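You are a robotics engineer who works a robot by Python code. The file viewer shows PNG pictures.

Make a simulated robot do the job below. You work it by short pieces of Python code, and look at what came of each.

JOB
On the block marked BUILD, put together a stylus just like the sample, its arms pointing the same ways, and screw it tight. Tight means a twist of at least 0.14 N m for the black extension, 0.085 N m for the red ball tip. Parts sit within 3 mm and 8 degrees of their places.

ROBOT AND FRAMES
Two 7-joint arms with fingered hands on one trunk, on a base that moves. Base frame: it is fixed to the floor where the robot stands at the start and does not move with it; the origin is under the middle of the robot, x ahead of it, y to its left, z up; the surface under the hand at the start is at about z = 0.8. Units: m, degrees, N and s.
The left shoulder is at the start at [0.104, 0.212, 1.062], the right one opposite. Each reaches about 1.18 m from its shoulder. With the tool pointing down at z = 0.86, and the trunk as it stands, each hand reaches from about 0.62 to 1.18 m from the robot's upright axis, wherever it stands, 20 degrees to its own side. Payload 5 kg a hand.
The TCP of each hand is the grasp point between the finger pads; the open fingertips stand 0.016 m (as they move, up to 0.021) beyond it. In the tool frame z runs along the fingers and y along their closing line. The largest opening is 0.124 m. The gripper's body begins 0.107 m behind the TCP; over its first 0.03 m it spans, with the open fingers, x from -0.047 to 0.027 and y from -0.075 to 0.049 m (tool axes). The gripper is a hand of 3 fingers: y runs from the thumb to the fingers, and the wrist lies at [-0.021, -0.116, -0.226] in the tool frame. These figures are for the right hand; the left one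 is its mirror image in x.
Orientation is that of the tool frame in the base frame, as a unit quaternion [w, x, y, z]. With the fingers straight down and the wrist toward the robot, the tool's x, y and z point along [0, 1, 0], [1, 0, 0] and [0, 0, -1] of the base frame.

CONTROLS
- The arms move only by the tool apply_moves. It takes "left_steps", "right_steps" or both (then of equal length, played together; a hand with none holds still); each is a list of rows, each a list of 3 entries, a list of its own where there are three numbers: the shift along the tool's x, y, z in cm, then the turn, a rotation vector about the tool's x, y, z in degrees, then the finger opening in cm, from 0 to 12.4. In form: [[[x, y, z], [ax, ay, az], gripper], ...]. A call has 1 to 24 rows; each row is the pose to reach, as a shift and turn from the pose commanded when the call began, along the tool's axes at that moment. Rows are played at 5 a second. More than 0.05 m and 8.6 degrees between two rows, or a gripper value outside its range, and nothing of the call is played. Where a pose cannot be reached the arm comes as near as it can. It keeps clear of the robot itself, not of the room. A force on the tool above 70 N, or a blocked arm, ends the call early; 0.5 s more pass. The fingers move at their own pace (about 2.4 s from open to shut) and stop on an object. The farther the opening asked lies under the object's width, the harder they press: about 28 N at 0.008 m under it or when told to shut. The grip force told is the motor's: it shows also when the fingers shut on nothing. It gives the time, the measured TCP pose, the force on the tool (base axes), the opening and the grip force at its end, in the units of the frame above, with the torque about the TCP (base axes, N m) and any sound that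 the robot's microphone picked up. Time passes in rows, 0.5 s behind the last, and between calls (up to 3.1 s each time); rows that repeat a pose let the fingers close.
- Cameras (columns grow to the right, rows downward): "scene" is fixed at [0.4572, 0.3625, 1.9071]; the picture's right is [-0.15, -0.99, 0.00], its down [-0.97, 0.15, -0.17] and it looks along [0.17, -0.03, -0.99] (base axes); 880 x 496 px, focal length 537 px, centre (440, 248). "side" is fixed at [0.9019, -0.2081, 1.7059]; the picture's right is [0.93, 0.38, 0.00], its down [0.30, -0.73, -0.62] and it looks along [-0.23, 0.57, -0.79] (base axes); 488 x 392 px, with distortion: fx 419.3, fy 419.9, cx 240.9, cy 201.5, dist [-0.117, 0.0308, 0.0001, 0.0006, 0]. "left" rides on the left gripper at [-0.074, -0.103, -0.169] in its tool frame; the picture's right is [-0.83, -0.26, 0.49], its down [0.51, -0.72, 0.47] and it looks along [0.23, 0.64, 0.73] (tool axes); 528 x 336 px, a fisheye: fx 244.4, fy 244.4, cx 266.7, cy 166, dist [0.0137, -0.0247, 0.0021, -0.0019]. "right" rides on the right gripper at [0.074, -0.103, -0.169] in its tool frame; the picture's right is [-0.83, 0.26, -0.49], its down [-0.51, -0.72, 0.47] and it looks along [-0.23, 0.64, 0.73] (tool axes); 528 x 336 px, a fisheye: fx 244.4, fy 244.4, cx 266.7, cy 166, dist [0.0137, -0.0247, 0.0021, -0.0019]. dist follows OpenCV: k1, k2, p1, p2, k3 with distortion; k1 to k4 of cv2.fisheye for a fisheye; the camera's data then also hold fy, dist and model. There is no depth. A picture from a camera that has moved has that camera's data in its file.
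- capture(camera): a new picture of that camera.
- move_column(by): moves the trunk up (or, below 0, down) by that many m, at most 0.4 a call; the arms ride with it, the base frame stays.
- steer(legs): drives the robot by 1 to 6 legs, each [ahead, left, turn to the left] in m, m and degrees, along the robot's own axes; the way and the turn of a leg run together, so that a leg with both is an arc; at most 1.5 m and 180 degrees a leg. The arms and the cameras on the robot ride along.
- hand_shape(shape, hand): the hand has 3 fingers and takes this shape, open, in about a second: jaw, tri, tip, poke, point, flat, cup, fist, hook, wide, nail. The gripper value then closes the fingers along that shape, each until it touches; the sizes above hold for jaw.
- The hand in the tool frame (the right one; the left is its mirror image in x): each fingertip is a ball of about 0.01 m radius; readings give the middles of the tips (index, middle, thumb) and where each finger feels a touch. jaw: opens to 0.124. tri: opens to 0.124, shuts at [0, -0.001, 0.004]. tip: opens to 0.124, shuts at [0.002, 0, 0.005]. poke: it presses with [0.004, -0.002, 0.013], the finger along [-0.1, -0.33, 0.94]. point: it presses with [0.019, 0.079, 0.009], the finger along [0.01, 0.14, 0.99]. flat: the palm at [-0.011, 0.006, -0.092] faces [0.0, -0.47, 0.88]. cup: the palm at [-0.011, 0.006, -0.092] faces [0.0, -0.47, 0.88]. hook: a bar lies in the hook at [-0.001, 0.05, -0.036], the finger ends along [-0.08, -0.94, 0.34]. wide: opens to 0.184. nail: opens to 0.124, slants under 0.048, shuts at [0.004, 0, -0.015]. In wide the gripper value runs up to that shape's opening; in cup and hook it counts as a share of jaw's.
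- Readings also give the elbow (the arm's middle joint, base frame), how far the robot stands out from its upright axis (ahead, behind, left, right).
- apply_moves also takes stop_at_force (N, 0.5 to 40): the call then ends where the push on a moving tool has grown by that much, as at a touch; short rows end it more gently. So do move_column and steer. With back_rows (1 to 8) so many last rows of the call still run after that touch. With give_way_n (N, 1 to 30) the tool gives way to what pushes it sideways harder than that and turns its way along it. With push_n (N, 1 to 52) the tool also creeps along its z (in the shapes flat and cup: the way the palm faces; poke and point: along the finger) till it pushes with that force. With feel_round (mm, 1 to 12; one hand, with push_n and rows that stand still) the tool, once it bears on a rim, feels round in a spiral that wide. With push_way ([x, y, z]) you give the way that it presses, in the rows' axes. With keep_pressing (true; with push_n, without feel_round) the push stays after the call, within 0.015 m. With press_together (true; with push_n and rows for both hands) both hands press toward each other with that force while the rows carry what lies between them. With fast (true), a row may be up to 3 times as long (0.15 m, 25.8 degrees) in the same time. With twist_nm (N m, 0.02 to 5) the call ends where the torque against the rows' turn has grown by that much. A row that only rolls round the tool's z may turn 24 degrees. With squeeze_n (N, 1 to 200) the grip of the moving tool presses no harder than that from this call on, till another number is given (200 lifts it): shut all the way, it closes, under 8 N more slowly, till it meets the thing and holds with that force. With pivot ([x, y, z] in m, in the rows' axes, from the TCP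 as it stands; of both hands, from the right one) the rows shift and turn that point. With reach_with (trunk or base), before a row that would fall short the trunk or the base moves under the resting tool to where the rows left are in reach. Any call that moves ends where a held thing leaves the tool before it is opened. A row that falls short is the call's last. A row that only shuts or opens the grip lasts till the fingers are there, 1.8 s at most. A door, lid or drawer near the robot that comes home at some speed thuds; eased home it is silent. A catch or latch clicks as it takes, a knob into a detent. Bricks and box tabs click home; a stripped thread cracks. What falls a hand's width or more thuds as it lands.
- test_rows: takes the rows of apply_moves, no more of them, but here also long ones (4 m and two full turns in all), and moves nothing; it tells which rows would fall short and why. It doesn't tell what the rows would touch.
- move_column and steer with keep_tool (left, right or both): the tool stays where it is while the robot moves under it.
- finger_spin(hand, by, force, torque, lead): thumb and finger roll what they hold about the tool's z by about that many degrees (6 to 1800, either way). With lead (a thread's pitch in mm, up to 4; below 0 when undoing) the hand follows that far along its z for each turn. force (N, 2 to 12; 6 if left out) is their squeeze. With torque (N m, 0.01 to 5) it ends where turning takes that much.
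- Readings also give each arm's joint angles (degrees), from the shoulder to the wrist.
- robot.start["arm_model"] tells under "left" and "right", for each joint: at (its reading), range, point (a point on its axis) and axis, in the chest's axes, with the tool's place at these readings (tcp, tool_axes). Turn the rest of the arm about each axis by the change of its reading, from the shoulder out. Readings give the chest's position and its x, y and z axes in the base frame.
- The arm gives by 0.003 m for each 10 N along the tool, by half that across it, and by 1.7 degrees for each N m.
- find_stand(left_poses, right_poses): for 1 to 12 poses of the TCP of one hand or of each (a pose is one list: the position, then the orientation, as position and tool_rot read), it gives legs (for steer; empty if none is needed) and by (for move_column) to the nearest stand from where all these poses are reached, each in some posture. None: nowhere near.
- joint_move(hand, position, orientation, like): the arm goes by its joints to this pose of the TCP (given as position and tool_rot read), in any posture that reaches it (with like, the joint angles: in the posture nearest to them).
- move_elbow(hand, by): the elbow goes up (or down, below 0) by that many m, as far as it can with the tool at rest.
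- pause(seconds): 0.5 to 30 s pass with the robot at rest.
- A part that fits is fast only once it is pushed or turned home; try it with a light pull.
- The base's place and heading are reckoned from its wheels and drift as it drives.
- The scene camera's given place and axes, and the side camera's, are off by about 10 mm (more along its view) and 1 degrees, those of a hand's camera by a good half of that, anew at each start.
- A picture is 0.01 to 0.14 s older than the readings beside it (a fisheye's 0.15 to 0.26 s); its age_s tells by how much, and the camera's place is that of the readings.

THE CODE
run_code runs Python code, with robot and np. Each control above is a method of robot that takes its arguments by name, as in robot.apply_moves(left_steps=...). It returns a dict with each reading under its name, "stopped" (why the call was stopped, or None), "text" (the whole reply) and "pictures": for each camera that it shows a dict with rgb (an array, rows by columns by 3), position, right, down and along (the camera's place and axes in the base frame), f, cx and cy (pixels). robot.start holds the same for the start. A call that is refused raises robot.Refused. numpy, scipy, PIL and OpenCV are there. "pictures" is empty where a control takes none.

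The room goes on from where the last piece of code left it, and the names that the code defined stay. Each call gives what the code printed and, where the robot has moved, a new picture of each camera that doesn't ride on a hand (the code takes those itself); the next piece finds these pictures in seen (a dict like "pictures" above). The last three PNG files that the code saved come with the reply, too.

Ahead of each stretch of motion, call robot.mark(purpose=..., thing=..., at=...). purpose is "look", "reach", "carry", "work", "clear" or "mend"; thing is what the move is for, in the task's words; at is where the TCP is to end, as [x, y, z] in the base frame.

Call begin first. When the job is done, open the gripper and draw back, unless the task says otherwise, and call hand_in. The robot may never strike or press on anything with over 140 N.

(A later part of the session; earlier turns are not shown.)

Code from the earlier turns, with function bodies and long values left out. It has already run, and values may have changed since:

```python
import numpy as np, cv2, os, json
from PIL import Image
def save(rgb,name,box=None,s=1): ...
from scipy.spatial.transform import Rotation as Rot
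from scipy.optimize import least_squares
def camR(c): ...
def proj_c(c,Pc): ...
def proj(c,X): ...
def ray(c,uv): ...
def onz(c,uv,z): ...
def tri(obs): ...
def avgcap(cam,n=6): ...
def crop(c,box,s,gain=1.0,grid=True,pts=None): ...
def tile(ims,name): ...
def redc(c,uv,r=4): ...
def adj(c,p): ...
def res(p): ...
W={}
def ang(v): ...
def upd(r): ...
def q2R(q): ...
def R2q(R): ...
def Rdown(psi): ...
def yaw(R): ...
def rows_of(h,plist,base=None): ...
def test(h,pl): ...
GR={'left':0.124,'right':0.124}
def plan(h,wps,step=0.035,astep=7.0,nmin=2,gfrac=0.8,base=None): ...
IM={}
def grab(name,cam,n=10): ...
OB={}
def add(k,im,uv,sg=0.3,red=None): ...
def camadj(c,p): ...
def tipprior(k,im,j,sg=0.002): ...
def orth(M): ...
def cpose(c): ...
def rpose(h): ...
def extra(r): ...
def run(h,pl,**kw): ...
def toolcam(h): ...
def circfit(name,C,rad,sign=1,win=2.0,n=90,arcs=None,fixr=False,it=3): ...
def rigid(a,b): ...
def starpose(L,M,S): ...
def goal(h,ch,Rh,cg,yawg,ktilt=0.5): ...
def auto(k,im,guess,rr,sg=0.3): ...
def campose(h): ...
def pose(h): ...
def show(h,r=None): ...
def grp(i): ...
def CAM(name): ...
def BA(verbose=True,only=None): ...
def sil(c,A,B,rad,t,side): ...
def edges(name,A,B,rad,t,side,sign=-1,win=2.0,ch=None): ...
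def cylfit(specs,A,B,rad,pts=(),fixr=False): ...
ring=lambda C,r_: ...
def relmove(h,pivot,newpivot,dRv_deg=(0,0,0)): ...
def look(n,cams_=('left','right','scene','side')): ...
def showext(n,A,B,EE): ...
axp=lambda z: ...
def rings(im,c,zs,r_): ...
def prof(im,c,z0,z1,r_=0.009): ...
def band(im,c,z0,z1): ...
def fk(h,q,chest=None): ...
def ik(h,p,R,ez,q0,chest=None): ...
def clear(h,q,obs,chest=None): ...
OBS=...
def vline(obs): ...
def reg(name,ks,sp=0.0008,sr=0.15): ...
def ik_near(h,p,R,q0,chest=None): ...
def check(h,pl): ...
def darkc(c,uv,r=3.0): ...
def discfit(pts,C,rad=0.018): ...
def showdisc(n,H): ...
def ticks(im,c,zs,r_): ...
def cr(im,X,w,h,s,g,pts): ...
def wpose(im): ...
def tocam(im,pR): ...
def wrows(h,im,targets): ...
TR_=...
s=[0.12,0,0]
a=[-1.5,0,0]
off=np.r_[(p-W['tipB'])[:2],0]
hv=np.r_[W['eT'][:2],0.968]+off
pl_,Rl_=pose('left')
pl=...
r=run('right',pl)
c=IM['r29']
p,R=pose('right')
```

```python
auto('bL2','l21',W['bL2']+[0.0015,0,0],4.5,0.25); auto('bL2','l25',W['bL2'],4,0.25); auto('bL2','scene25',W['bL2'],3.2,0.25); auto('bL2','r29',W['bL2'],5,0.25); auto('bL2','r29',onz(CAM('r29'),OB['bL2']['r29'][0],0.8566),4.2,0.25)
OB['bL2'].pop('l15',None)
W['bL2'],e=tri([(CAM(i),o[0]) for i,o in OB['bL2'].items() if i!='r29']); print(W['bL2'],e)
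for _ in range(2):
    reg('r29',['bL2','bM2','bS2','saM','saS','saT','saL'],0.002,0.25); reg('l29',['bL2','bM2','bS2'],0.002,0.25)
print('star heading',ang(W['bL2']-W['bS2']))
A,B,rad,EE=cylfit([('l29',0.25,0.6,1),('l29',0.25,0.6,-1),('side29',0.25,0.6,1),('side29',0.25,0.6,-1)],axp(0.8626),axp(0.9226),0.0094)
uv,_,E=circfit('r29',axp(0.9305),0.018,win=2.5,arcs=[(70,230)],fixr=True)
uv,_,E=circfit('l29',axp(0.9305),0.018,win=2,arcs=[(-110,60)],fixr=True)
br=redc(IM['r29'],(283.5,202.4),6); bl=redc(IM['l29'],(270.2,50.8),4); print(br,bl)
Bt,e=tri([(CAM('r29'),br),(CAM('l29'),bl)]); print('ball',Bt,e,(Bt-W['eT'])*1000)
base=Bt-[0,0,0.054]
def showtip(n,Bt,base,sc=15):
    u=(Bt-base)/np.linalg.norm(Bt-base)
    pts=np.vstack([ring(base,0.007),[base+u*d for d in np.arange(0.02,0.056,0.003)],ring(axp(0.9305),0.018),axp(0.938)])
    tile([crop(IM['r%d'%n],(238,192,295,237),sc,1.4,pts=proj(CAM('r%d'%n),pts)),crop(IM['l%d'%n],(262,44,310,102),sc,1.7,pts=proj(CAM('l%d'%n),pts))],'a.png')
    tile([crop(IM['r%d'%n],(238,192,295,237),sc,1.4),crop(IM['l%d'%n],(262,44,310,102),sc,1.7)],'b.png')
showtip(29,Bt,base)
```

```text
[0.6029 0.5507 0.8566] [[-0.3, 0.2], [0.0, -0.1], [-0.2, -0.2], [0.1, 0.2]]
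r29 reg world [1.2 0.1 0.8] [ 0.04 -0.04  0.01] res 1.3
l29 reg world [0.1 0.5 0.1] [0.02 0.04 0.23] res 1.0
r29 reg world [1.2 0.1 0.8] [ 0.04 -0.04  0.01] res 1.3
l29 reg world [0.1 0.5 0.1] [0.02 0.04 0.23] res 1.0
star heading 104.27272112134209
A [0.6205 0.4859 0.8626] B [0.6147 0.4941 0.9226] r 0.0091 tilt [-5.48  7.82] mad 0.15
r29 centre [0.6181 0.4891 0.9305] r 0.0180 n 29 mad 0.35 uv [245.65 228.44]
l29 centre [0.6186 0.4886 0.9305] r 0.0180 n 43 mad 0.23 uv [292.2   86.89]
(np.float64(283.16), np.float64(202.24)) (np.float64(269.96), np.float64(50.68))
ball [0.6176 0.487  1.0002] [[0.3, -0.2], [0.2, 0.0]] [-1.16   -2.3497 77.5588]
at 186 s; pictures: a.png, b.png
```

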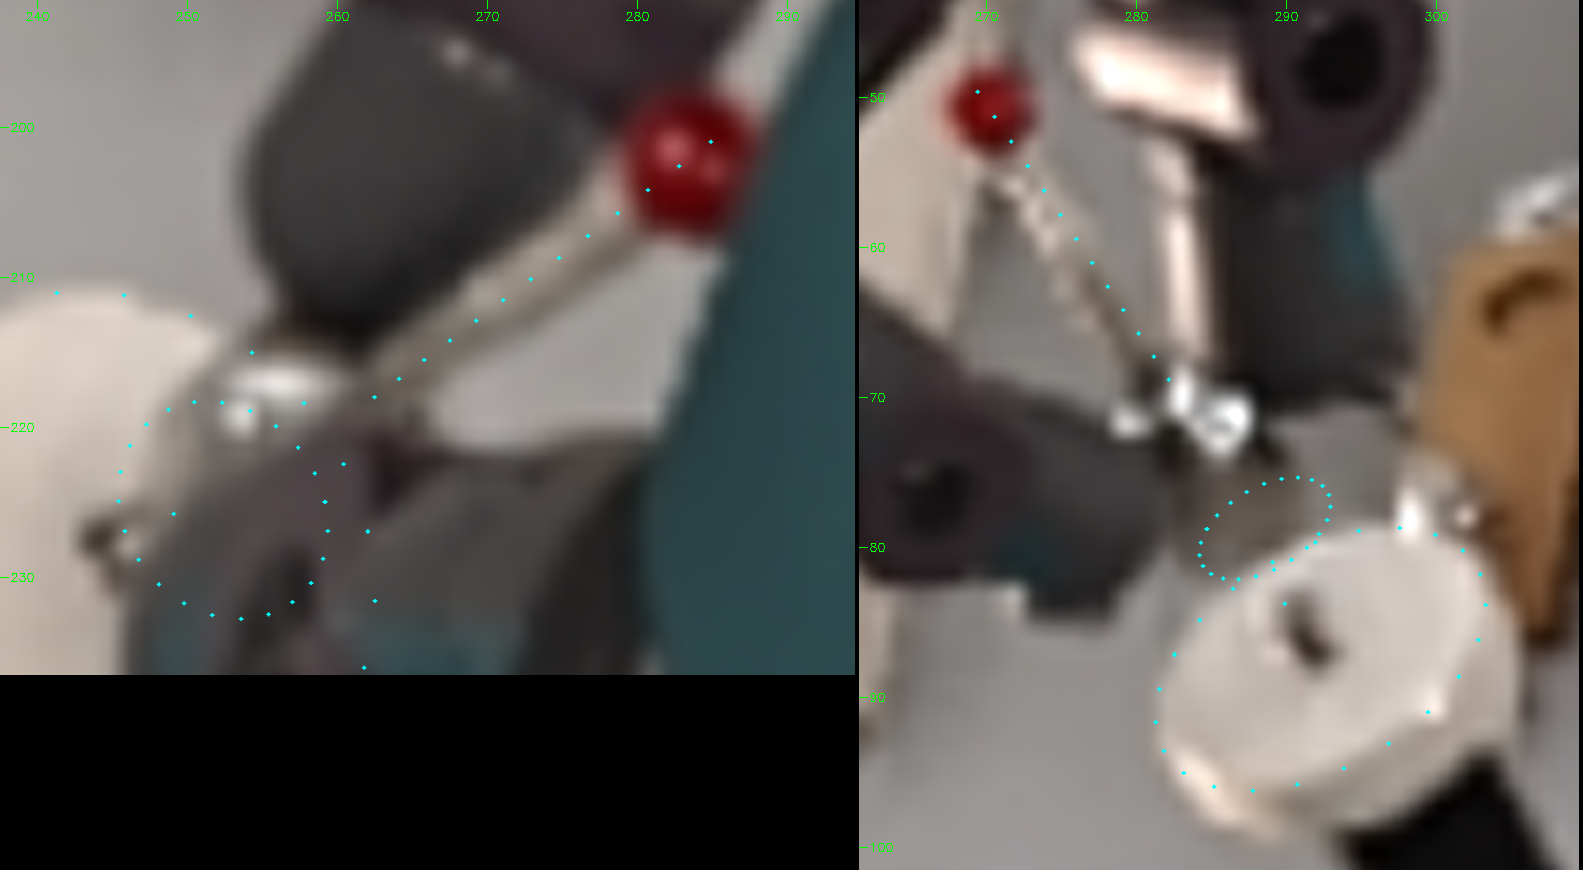

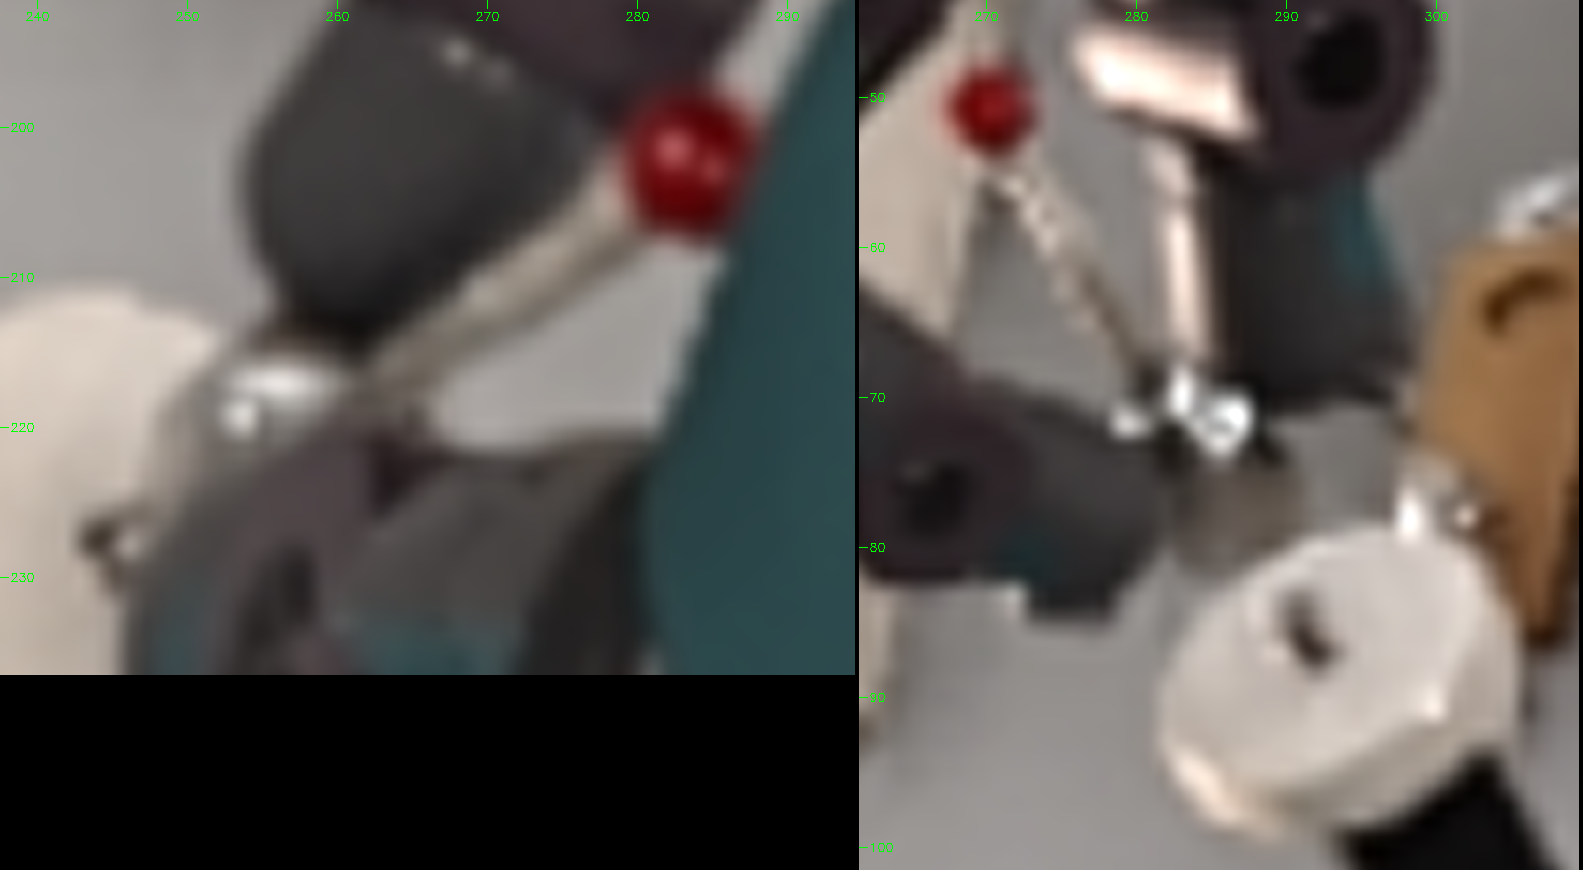

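```python
def tipfit(Bt,axpts,silpts,r_=0.007):
    def res(p):
        b=np.r_[p[:2],Bt[2]-0.054]; u=(Bt-b)/np.linalg.norm(Bt-b); r=[]
        for im,uv,w in axpts:
            c=CAM(im); n=np.cross(ray(c,uv),u); n/=np.linalg.norm(n); r.append(w*1000*(n@(b-c['position'])))
        for im,uv,w in silpts:
            c=CAM(im); n=np.cross(ray(c,uv),u); n/=np.linalg.norm(n); r.append(w*1000*(abs(n@(b-c['position']))-r_))
        return np.array(r)
    o=least_squares(res,Bt[:2],x_scale=1e-3); b=np.r_[o.x,Bt[2]-0.054]
    print('base',b,'tilt',np.degrees((Bt-b)[:2]/0.054).round(1),'res',o.fun.round(1)); return b
axp29=[('r29',(275.5,208.0),1),('r29',(270.6,211.6),1),('r29',(265.2,215.6),1),('l29',(273.7,57.0),1),('l29',(276.5,61.5),1),('l29',(279.3,66.0),1),('side29',(248.9,146),.4),('side29',(249.0,150),.4),('side29',(249.0,156),.4)]
sil29=[('r29',(249.0,217.0),0.7),('r29',(252.2,214.5),0.7),('l29',(289.6,73.8),1),('l29',(290.8,76.2),1),('l29',(282.3,78.8),1)]
base=tipfit(Bt,axp29,sil29)
stud,e=tri([(CAM('r29'),(245.5,228.3)),(CAM('l29'),(292.0,86.9))]); print('stud foot',stud,e,W['eT'],W['eS'])
print('offset',(base-W['eT'])*1000)
showtip(29,Bt,base)
```

```text
base [0.619  0.4885 0.9462] tilt [-1.5 -1.6] res [-0.1 -0.1 -0.2  0.3  0.2  0.1 -0.9 -0.8 -0.5  0.3  0.3 -0.1 -0.3 -1.2]
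stud foot [0.6181 0.4892 0.931 ] [[0.3, -0.2], [0.2, 0.0]] [0.6187 0.4893 0.9226] [0.6187 0.4888 0.9379]
offset [ 0.2443 -0.8278 23.5588]
at 186 s; pictures: a.png, b.png
```

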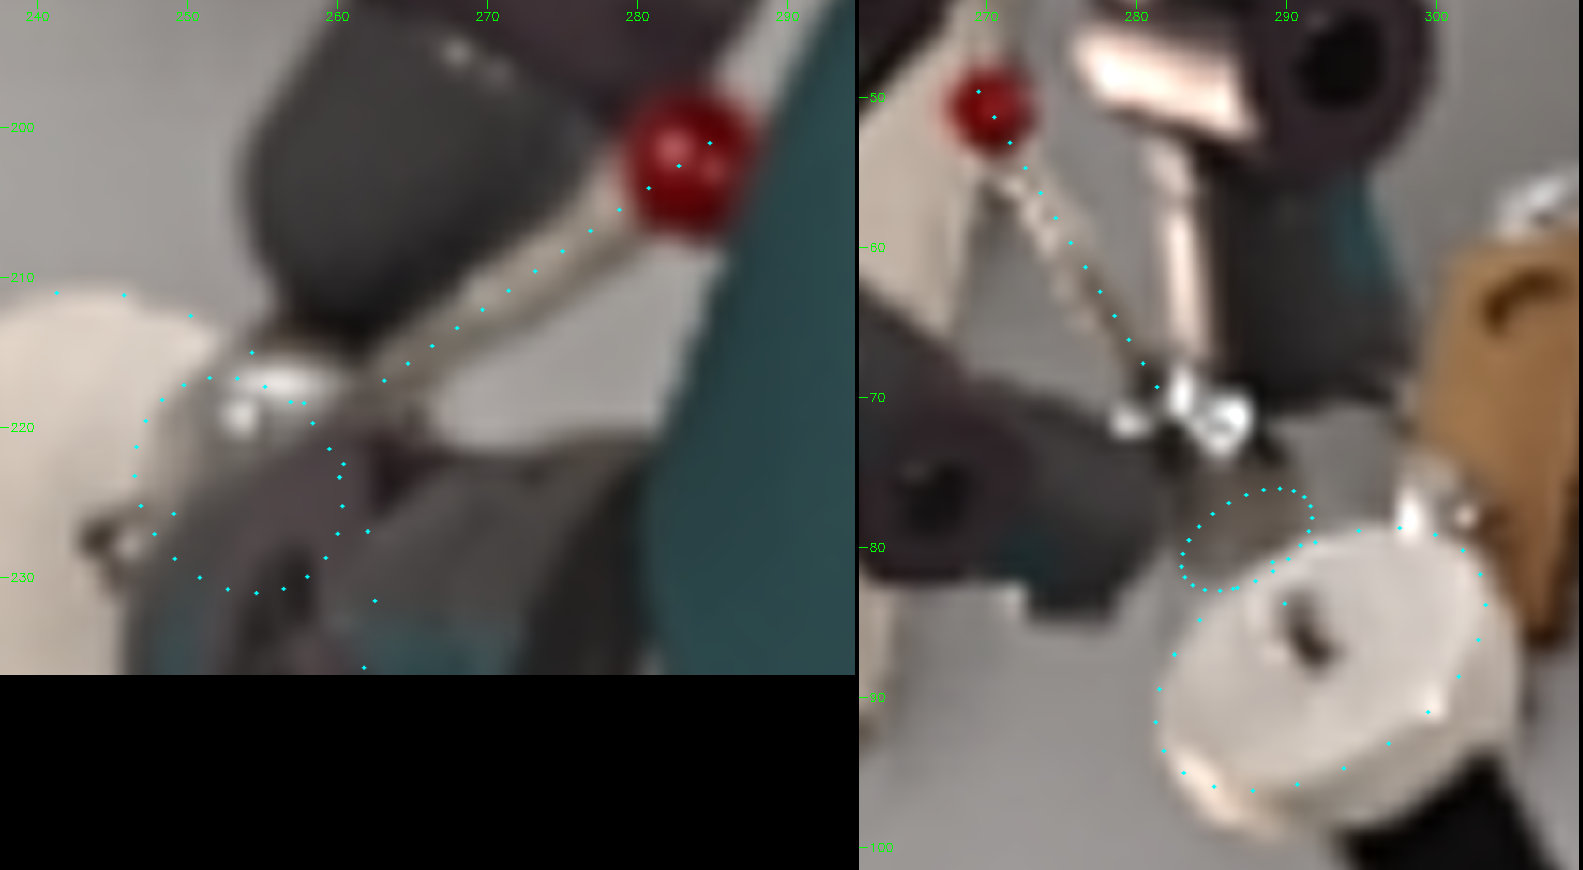

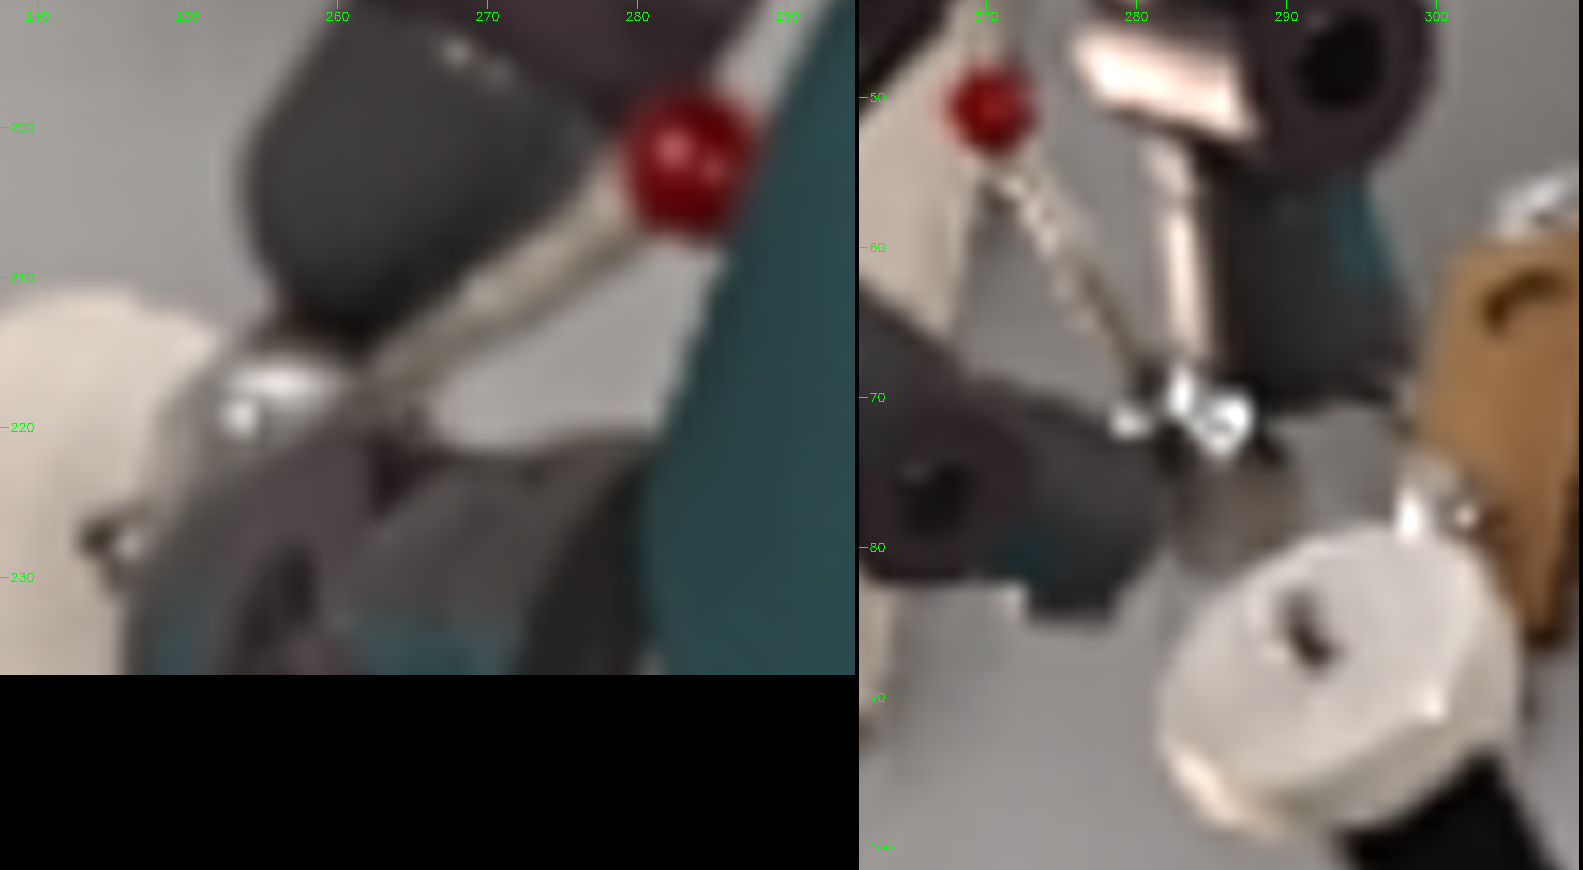

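```python
def relw(h,im,pivot,newpivot,dRv=(0,0,0)):
    p,R=wpose(im); dR=Rot.from_rotvec(np.radians(dRv)).as_matrix()
    return (p,R),(np.array(newpivot)+dR@(p-np.array(pivot)),dR@R)
b,(pg,Rg)=relw('right','r29',base,base+[-0.001,0.0004,-0.0055],(-1.6,1.0,0))
Rm=Rot.from_rotvec(Rot.from_matrix(Rg@b[1].T).as_rotvec()/2).as_matrix()@b[1]
r=upd(robot.apply_moves(right_steps=rows_of('right',[((b[0]+pg)/2,Rm,0),(pg,Rg,0)],base=b))); show('right'); extra(r)
look(30,('left','right','side'))
for _ in range(2):
    reg('r30',['bL2','bM2','bS2','saM','saS','saT','saL'],0.002,0.25); reg('l30',['bL2','bM2','bS2'],0.002,0.25)
def tipball(n,guess):
    br=redc(IM['r%d'%n],proj(CAM('r%d'%n),guess)[0],6); bl=redc(IM['l%d'%n],proj(CAM('l%d'%n),guess)[0],4)
    X,e=tri([(CAM('r%d'%n),br),(CAM('l%d'%n),bl)]); print('ball',X,e,br,bl,(X-W['eT'])*1000); return X
# carry the tip's axis along with the hand
p0,R0=wpose('r29'); p1,R1=wpose('r30'); mv=lambda X:p1+R1@(R0.T@(X-p0))
Bt30=tipball(30,mv(Bt)); base30=mv(base); print('predicted',mv(Bt),base30)
showtip(30,Bt30,base30)
```

```text
right t 187.0 p [0.6174 0.491  0.9626] read-cam [-0.7 -1.   0.8] yaw 60.06 tilt [-3.04  1.2 ] F [-0.9, 0.0, -0.3] M [0.01, 0.0, 0.02] w 0.01 gf 6.3 stopped None
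  tips [[0.0031, 0.0144, 0.0052], [-0.0127, -0.0032, -0.0719], [0.0011, -0.0145, 0.0026]] joints [136.7, 20.6, -83.8, 116.2, 81.4, -64.0, 41.9] elbow [0.6074, -0.0642, 1.1421]
  > right_touch: [[0.0021, 0.0072, 0.0081], -, [0.0012, -0.0078, 0.0056]]
r30 reg world [ 0.6 -0.4  0.2] [ 0.23 -0.16 -0.14] res 1.8
l30 reg world [ 0.1 -0.   0.2] [-0.01  0.11  0.39] res 1.2
r30 reg world [ 0.6 -0.4  0.2] [ 0.23 -0.16 -0.14] res 1.8
l30 reg world [ 0.1 -0.   0.2] [-0.01  0.11  0.39] res 1.2
ball [0.6175 0.491  0.994 ] [[-0.0, 0.0], [-0.0, -0.0]] (np.float64(283.3), np.float64(201.5)) (np.float64(271.36), np.float64(56.03)) [-1.2752  1.6917 71.3987]
predicted [0.6169 0.4902 0.9949] [0.6175 0.4905 0.9408]
at 187 s; pictures: scene, side, a.png, b.png
```

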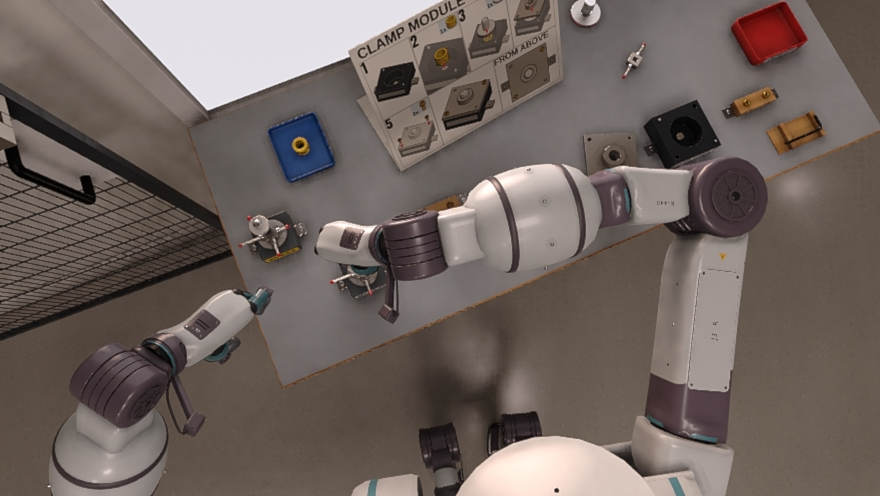

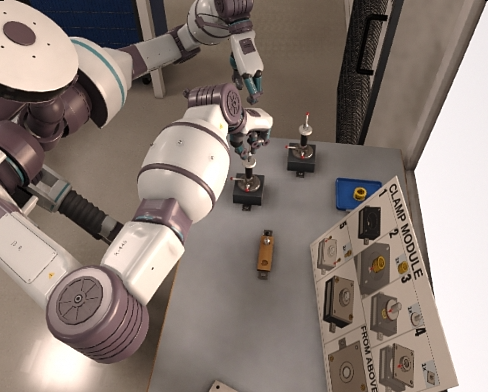

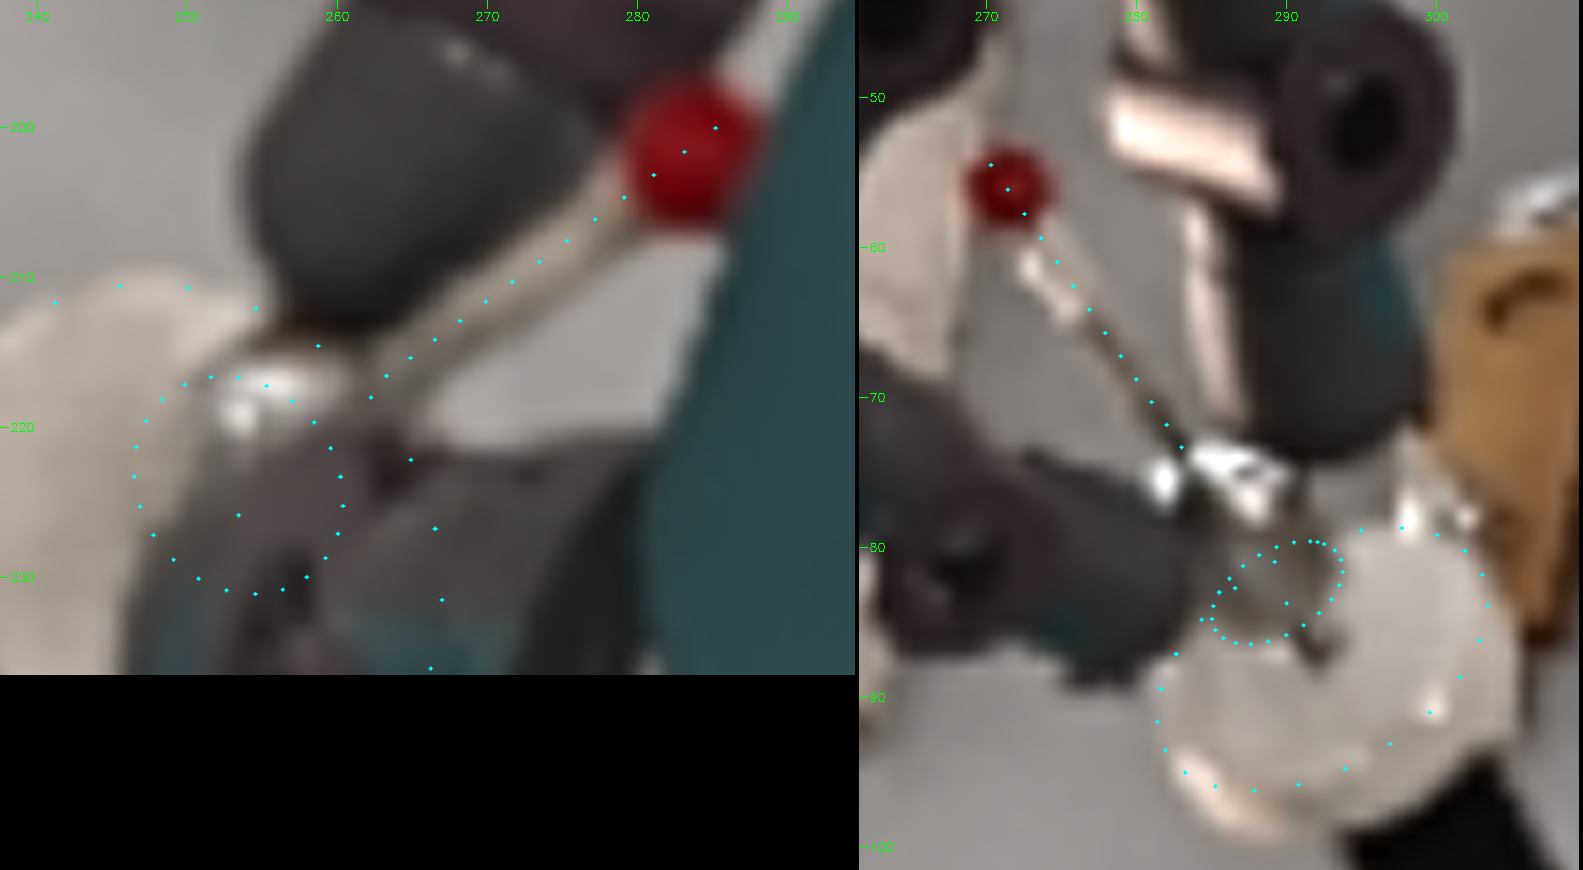

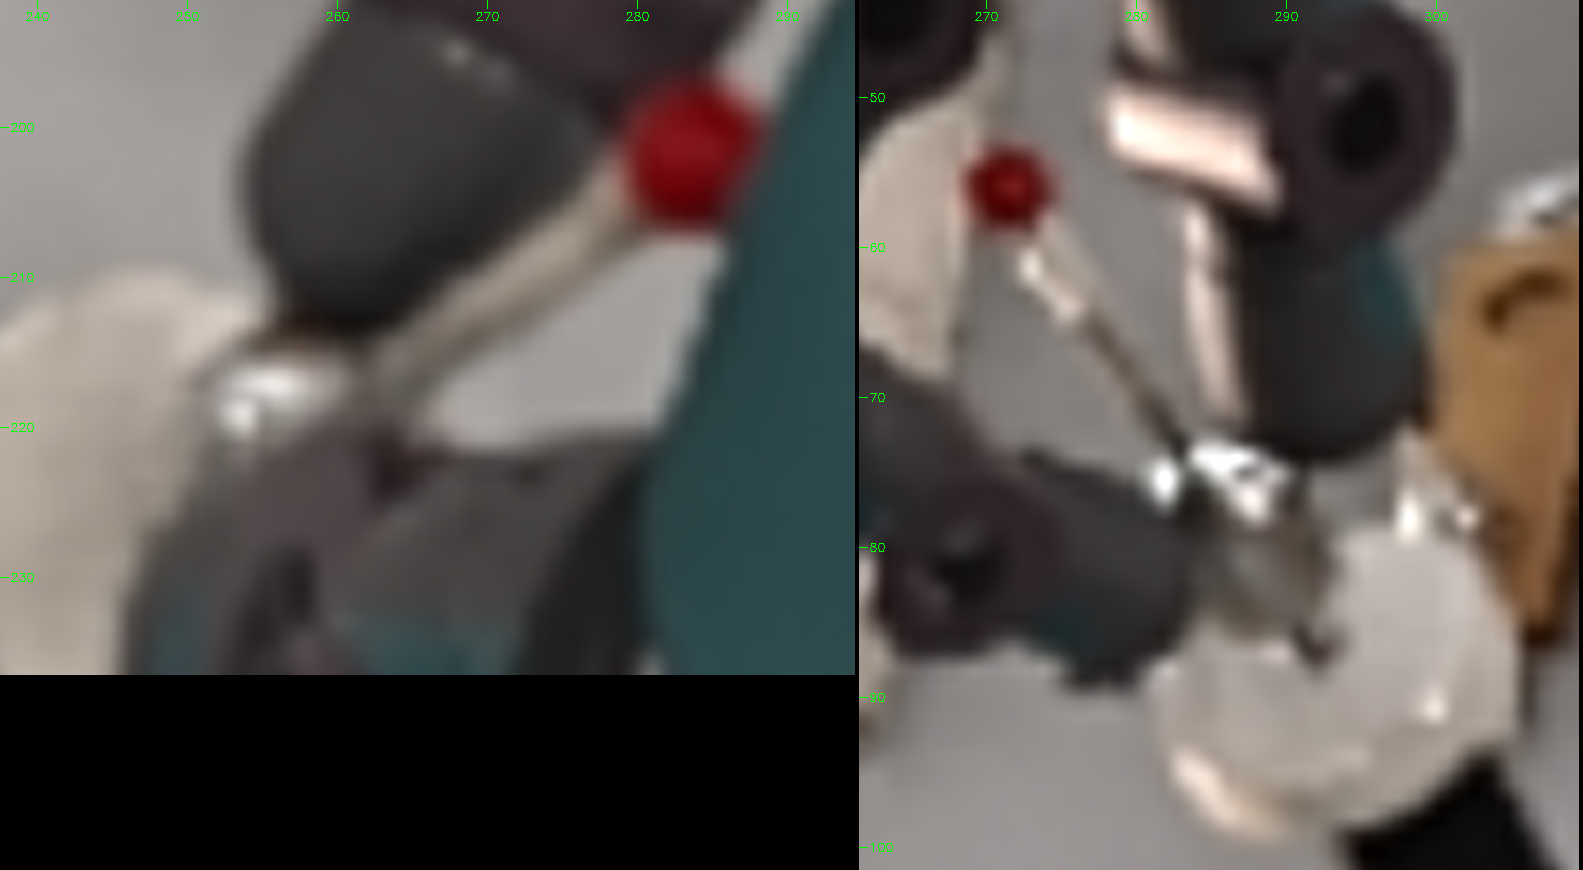

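```python
axp30=[('r30',(275.5,207.6),1),('r30',(270.3,211.4),1),('r30',(265.0,215.4),1),('l30',(274.6,61.3),1),('l30',(278.4,66.7),1),('l30',(281.9,71.5),1)]
sil30=[('r30',(249.3,216.7),0.7),('r30',(252.3,214.0),0.7),('l30',(292.3,79.0),1),('l30',(293.3,81.3),1),('l30',(284.4,84.0),0.7)]
base30=tipfit(Bt30,axp30,sil30)
uv,_,E=circfit('r30',axp(0.9305),0.018,win=2.5,arcs=[(80,200)],fixr=True)
uv,_,E=circfit('l30',axp(0.9305),0.018,win=2,arcs=[(-110,-60),(20,70)],fixr=True)
print('stud foot l30',onz(CAM('l30'),(292.0,87.0),0.931))
tile([cr('side30',axp(0.95),18,22,18,1.2,proj(CAM('side30'),np.array([base30,axp(0.9305),Bt30]))),crop(IM['r30'],(215,195,285,260),12,1.2,pts=proj(CAM('r30'),ring(axp(0.9305),0.018)))],'c.png')
```

```text
base [0.6176 0.4909 0.94  ] tilt [-0.2  0.1] res [-0.2 -0.2 -0.2  0.3  0.1 -0.3  0.1  0.3  0.1 -0.4 -0.4]
r30 centre [0.6181 0.49   0.9305] r 0.0180 n 27 mad 0.31 uv [249.66 227.48]
l30 centre [0.6184 0.4896 0.9305] r 0.0180 n 21 mad 0.32 uv [292.19  87.33]
stud foot l30 [0.6186 0.4894 0.931 ]
at 187 s; pictures: c.png
```

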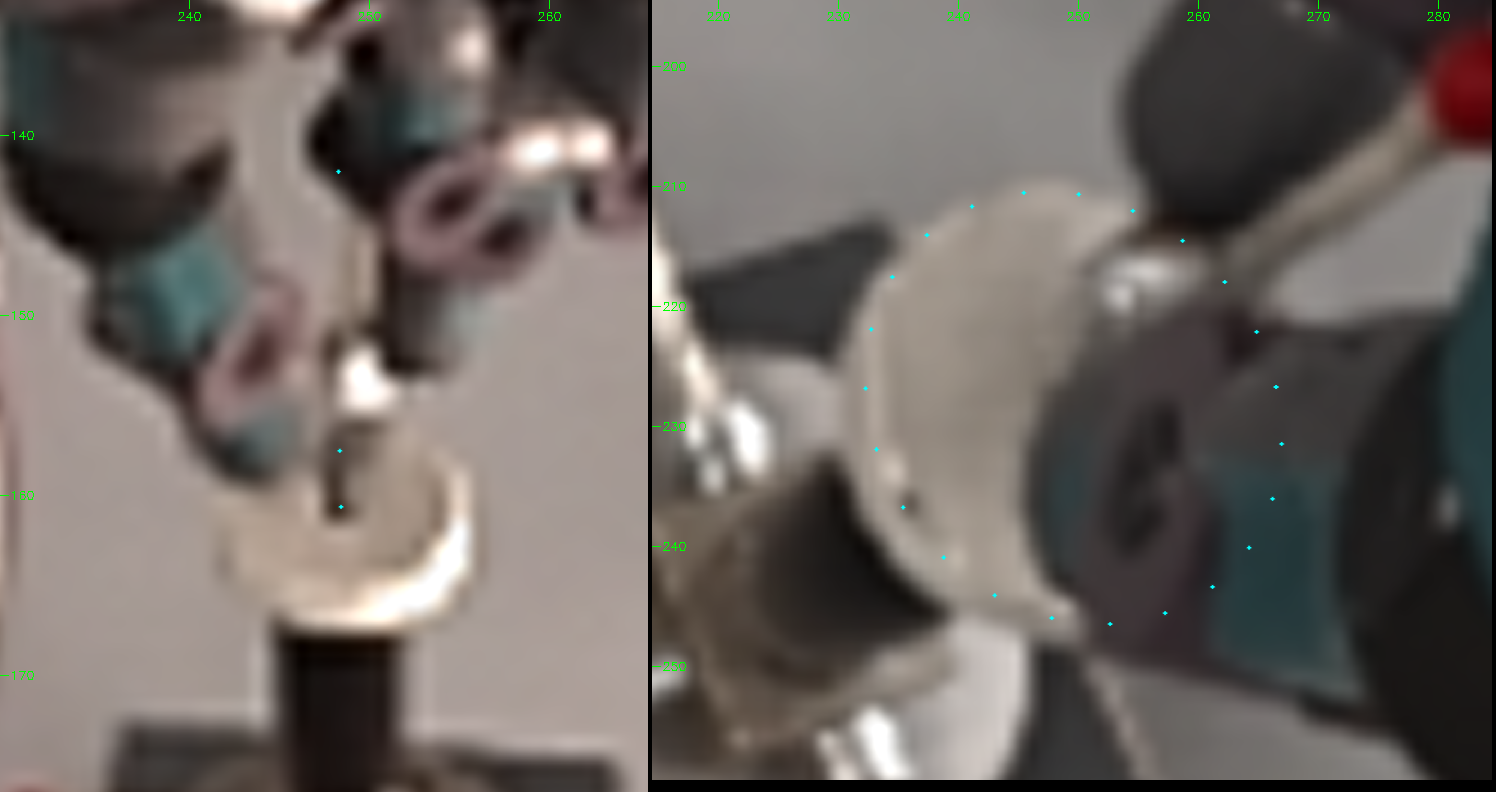

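```python
b,(pg,Rg)=relw('right','r30',base30,base30+[0.0005,-0.0012,0])
robot.mark(purpose='work',thing='red ball tip',at=[float(pg[0]),float(pg[1]),0.953])
pl=[(pg-[0,0,d/1000],Rg,0) for d in(0.3,1,2,3,4,5,6,7,8)]
r=upd(robot.apply_moves(right_steps=rows_of('right',pl,base=b),stop_at_force=2.5)); show('right'); extra(r)
look(31,('left','right','side'))
for _ in range(2):
    reg('r31',['bL2','bM2','bS2','saM','saS','saT','saL'],0.002,0.25); reg('l31',['bL2','bM2','bS2'],0.002,0.25)
Bt31=tipball(31,Bt30+[0.0005,-0.0012,-0.004]); print(wpose('r31')[0]-wpose('r30')[0])
showtip(31,Bt31,np.r_[0.6183,0.4895,Bt31[2]-0.054])
```

```text
right t 188.2 p [0.6175 0.4887 0.9625] read-cam [ 1.   0.5 -0.1] yaw 60.00 tilt [-3.04  1.27] F [-0.2, 0.0, 2.6] M [0.0, -0.02, -0.02] w 0.0068 gf 5.1 stopped stopped in row 4 (right hand): the force on the tool changed by as much as was asked; the commanded pose now lies on the row's line, as far along as the tool got
  tips [[0.003, 0.0118, 0.0059], [-0.0135, -0.0044, -0.0674], [0.0015, -0.0147, 0.0029]] joints [136.6, 20.8, -83.7, 116.2, 81.5, -64.1, 41.7] elbow [0.6064, -0.0658, 1.145]
  > right_touch: [[0.0014, 0.0054, 0.0094], -, [0.002, -0.0066, 0.0089]]
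  > stopped in row 4 (right hand): the force on the tool changed by as much as was asked; the commanded pose now lies on the row's line, as far along as the tool got
r31 reg world [2.2 1.6 0.1] [ 0.09 -0.04 -0.11] res 1.4
l31 reg world [ 0.1 -0.5  0.6] [0.03 0.14 0.44] res 1.2
r31 reg world [2.2 1.6 0.1] [ 0.09 -0.04 -0.11] res 1.4
l31 reg world [ 0.1 -0.5  0.6] [0.03 0.14 0.44] res 1.2
ball [0.6203 0.4947 0.9912] [[0.4, -0.2], [0.2, 0.1]] (np.float64(282.09), np.float64(196.83)) (np.float64(269.28), np.float64(59.66)) [ 1.5723  5.4445 68.5579]
[ 0.0004 -0.0014 -0.0001]
at 188 s; pictures: scene, side, a.png, b.png
```

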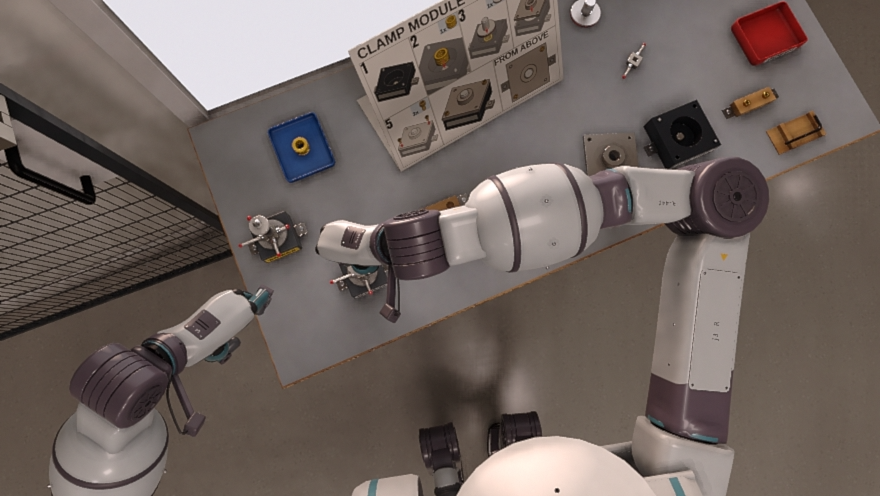

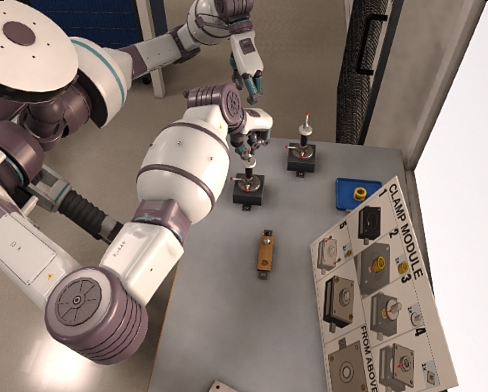

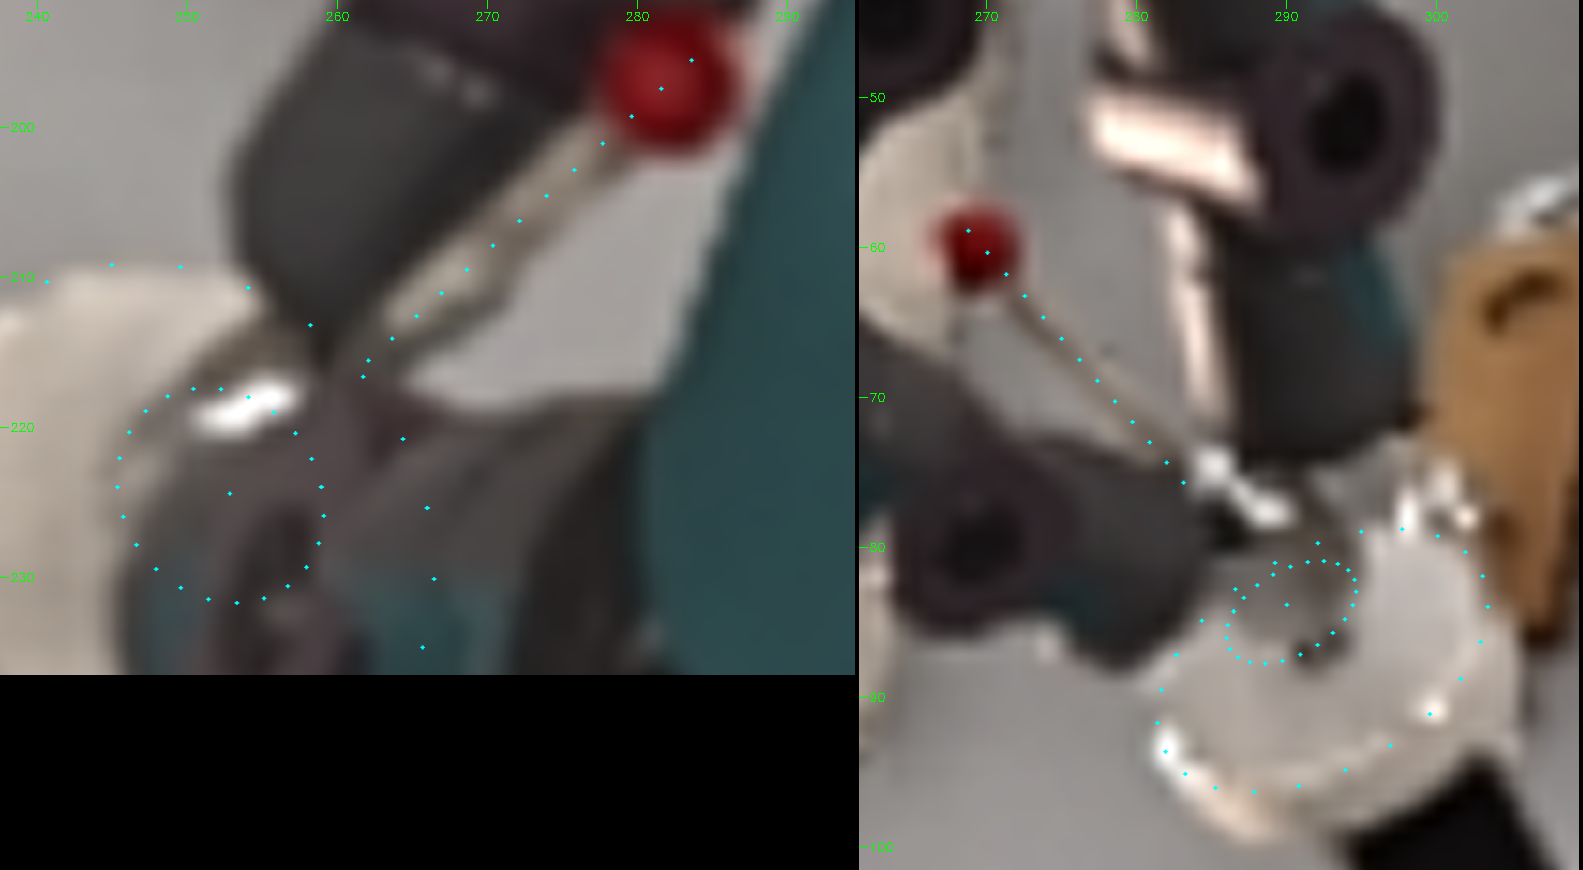

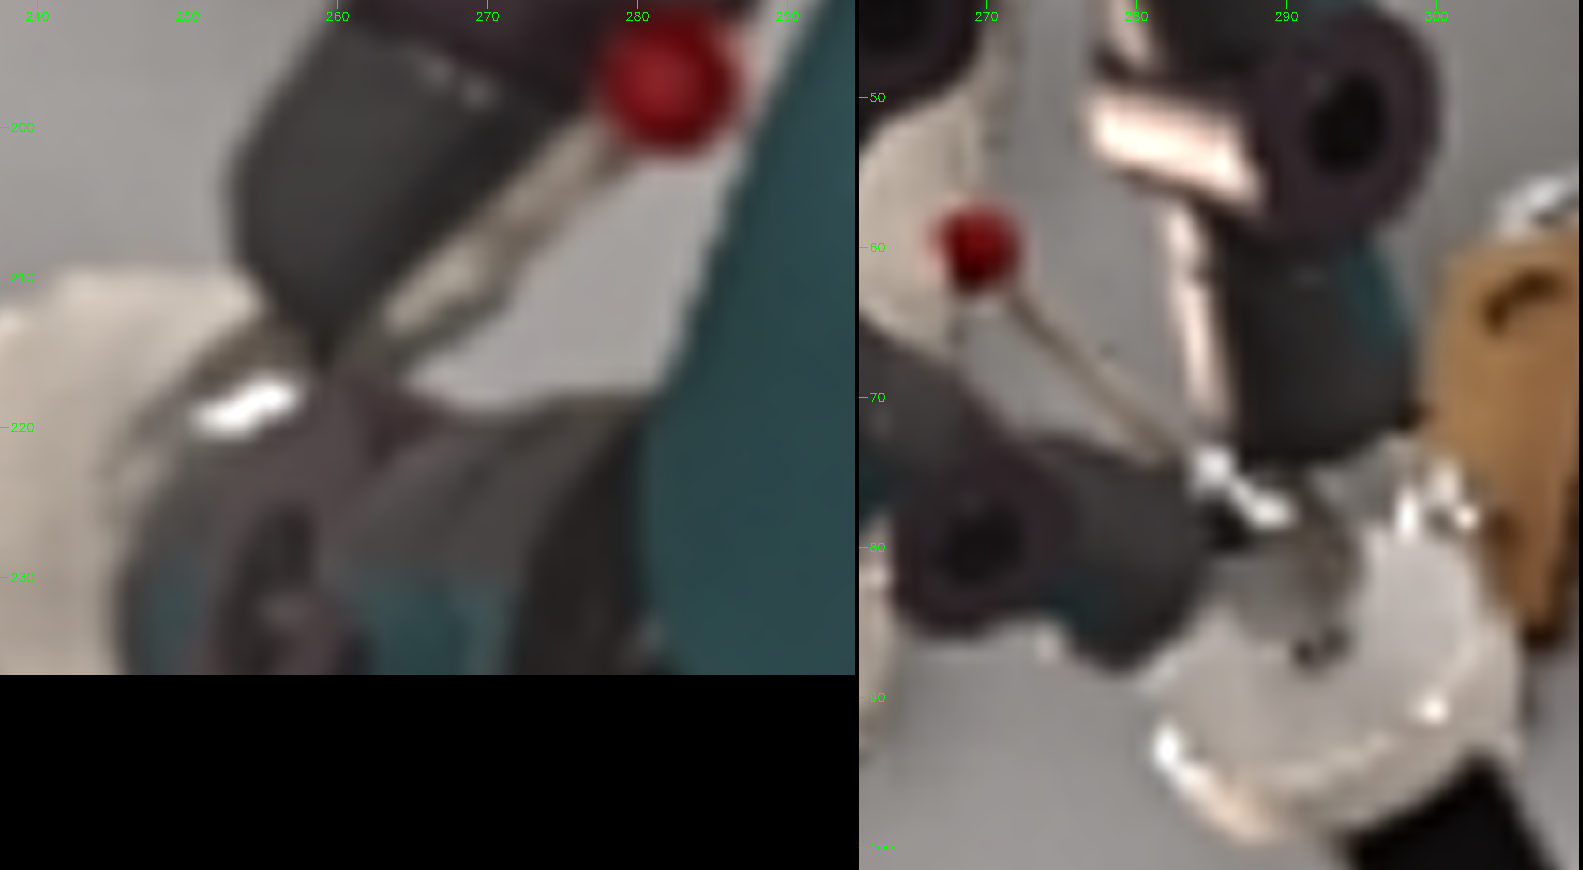

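```python
axp31=[('r31',(276.8,202.2),1),('r31',(271.3,207.4),1),('r31',(265.5,213.0),1),('l31',(273.6,64.6),1),('l31',(277.6,68.8),1),('l31',(281.6,72.8),1)]
sil31=[('r31',(246.0,219.6),0.7),('r31',(249.8,215.5),0.7),('l31',(293.3,77.7),1),('l31',(294.9,80.3),1),('l31',(285.6,84.5),0.7)]
base31=tipfit(Bt31,axp31,sil31)
uv,_,E=circfit('r31',axp(0.9305),0.018,win=2.5,arcs=[(80,200)],fixr=True)
uv,_,E=circfit('l31',axp(0.9305),0.018,win=2,arcs=[(-110,-60),(20,70)],fixr=True)
p,R=wpose('r31'); print(p,'tips world',p+IM['r31']['tips']@R.T,'base in tool',R.T@(base31-p),'ball in tool',R.T@(Bt31-p))
showtip(31,Bt31,base31)
tile([cr('side31',axp(0.95),18,22,18,1.2,proj(CAM('side31'),np.array([base31,axp(0.9305),Bt31]))),cr('side30',axp(0.95),18,22,18,1.2,None)],'c.png')
```

```text
base [0.6165 0.4883 0.9372] tilt [4.1 6.9] res [-0.2 -0.2 -0.4  0.5  0.5  0.1  0.1  0.3  0.6 -0.1  0.2]
r31 centre [0.6171 0.4887 0.9305] r 0.0180 n 27 mad 0.20 uv [248.42 227.44]
l31 centre [0.6199 0.4887 0.9305] r 0.0180 n 18 mad 0.48 uv [291.61  86.98]
[0.6194 0.4901 0.9628] tips world [[0.6225 0.502  0.957 ]
 [0.6324 0.4779 1.0294]
 [0.6106 0.4782 0.9601]] base in tool [ 0.0002 -0.0029  0.0257] ball in tool [ 0.0032  0.0043 -0.0283]
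at 188 s; pictures: a.png, b.png, c.png
```

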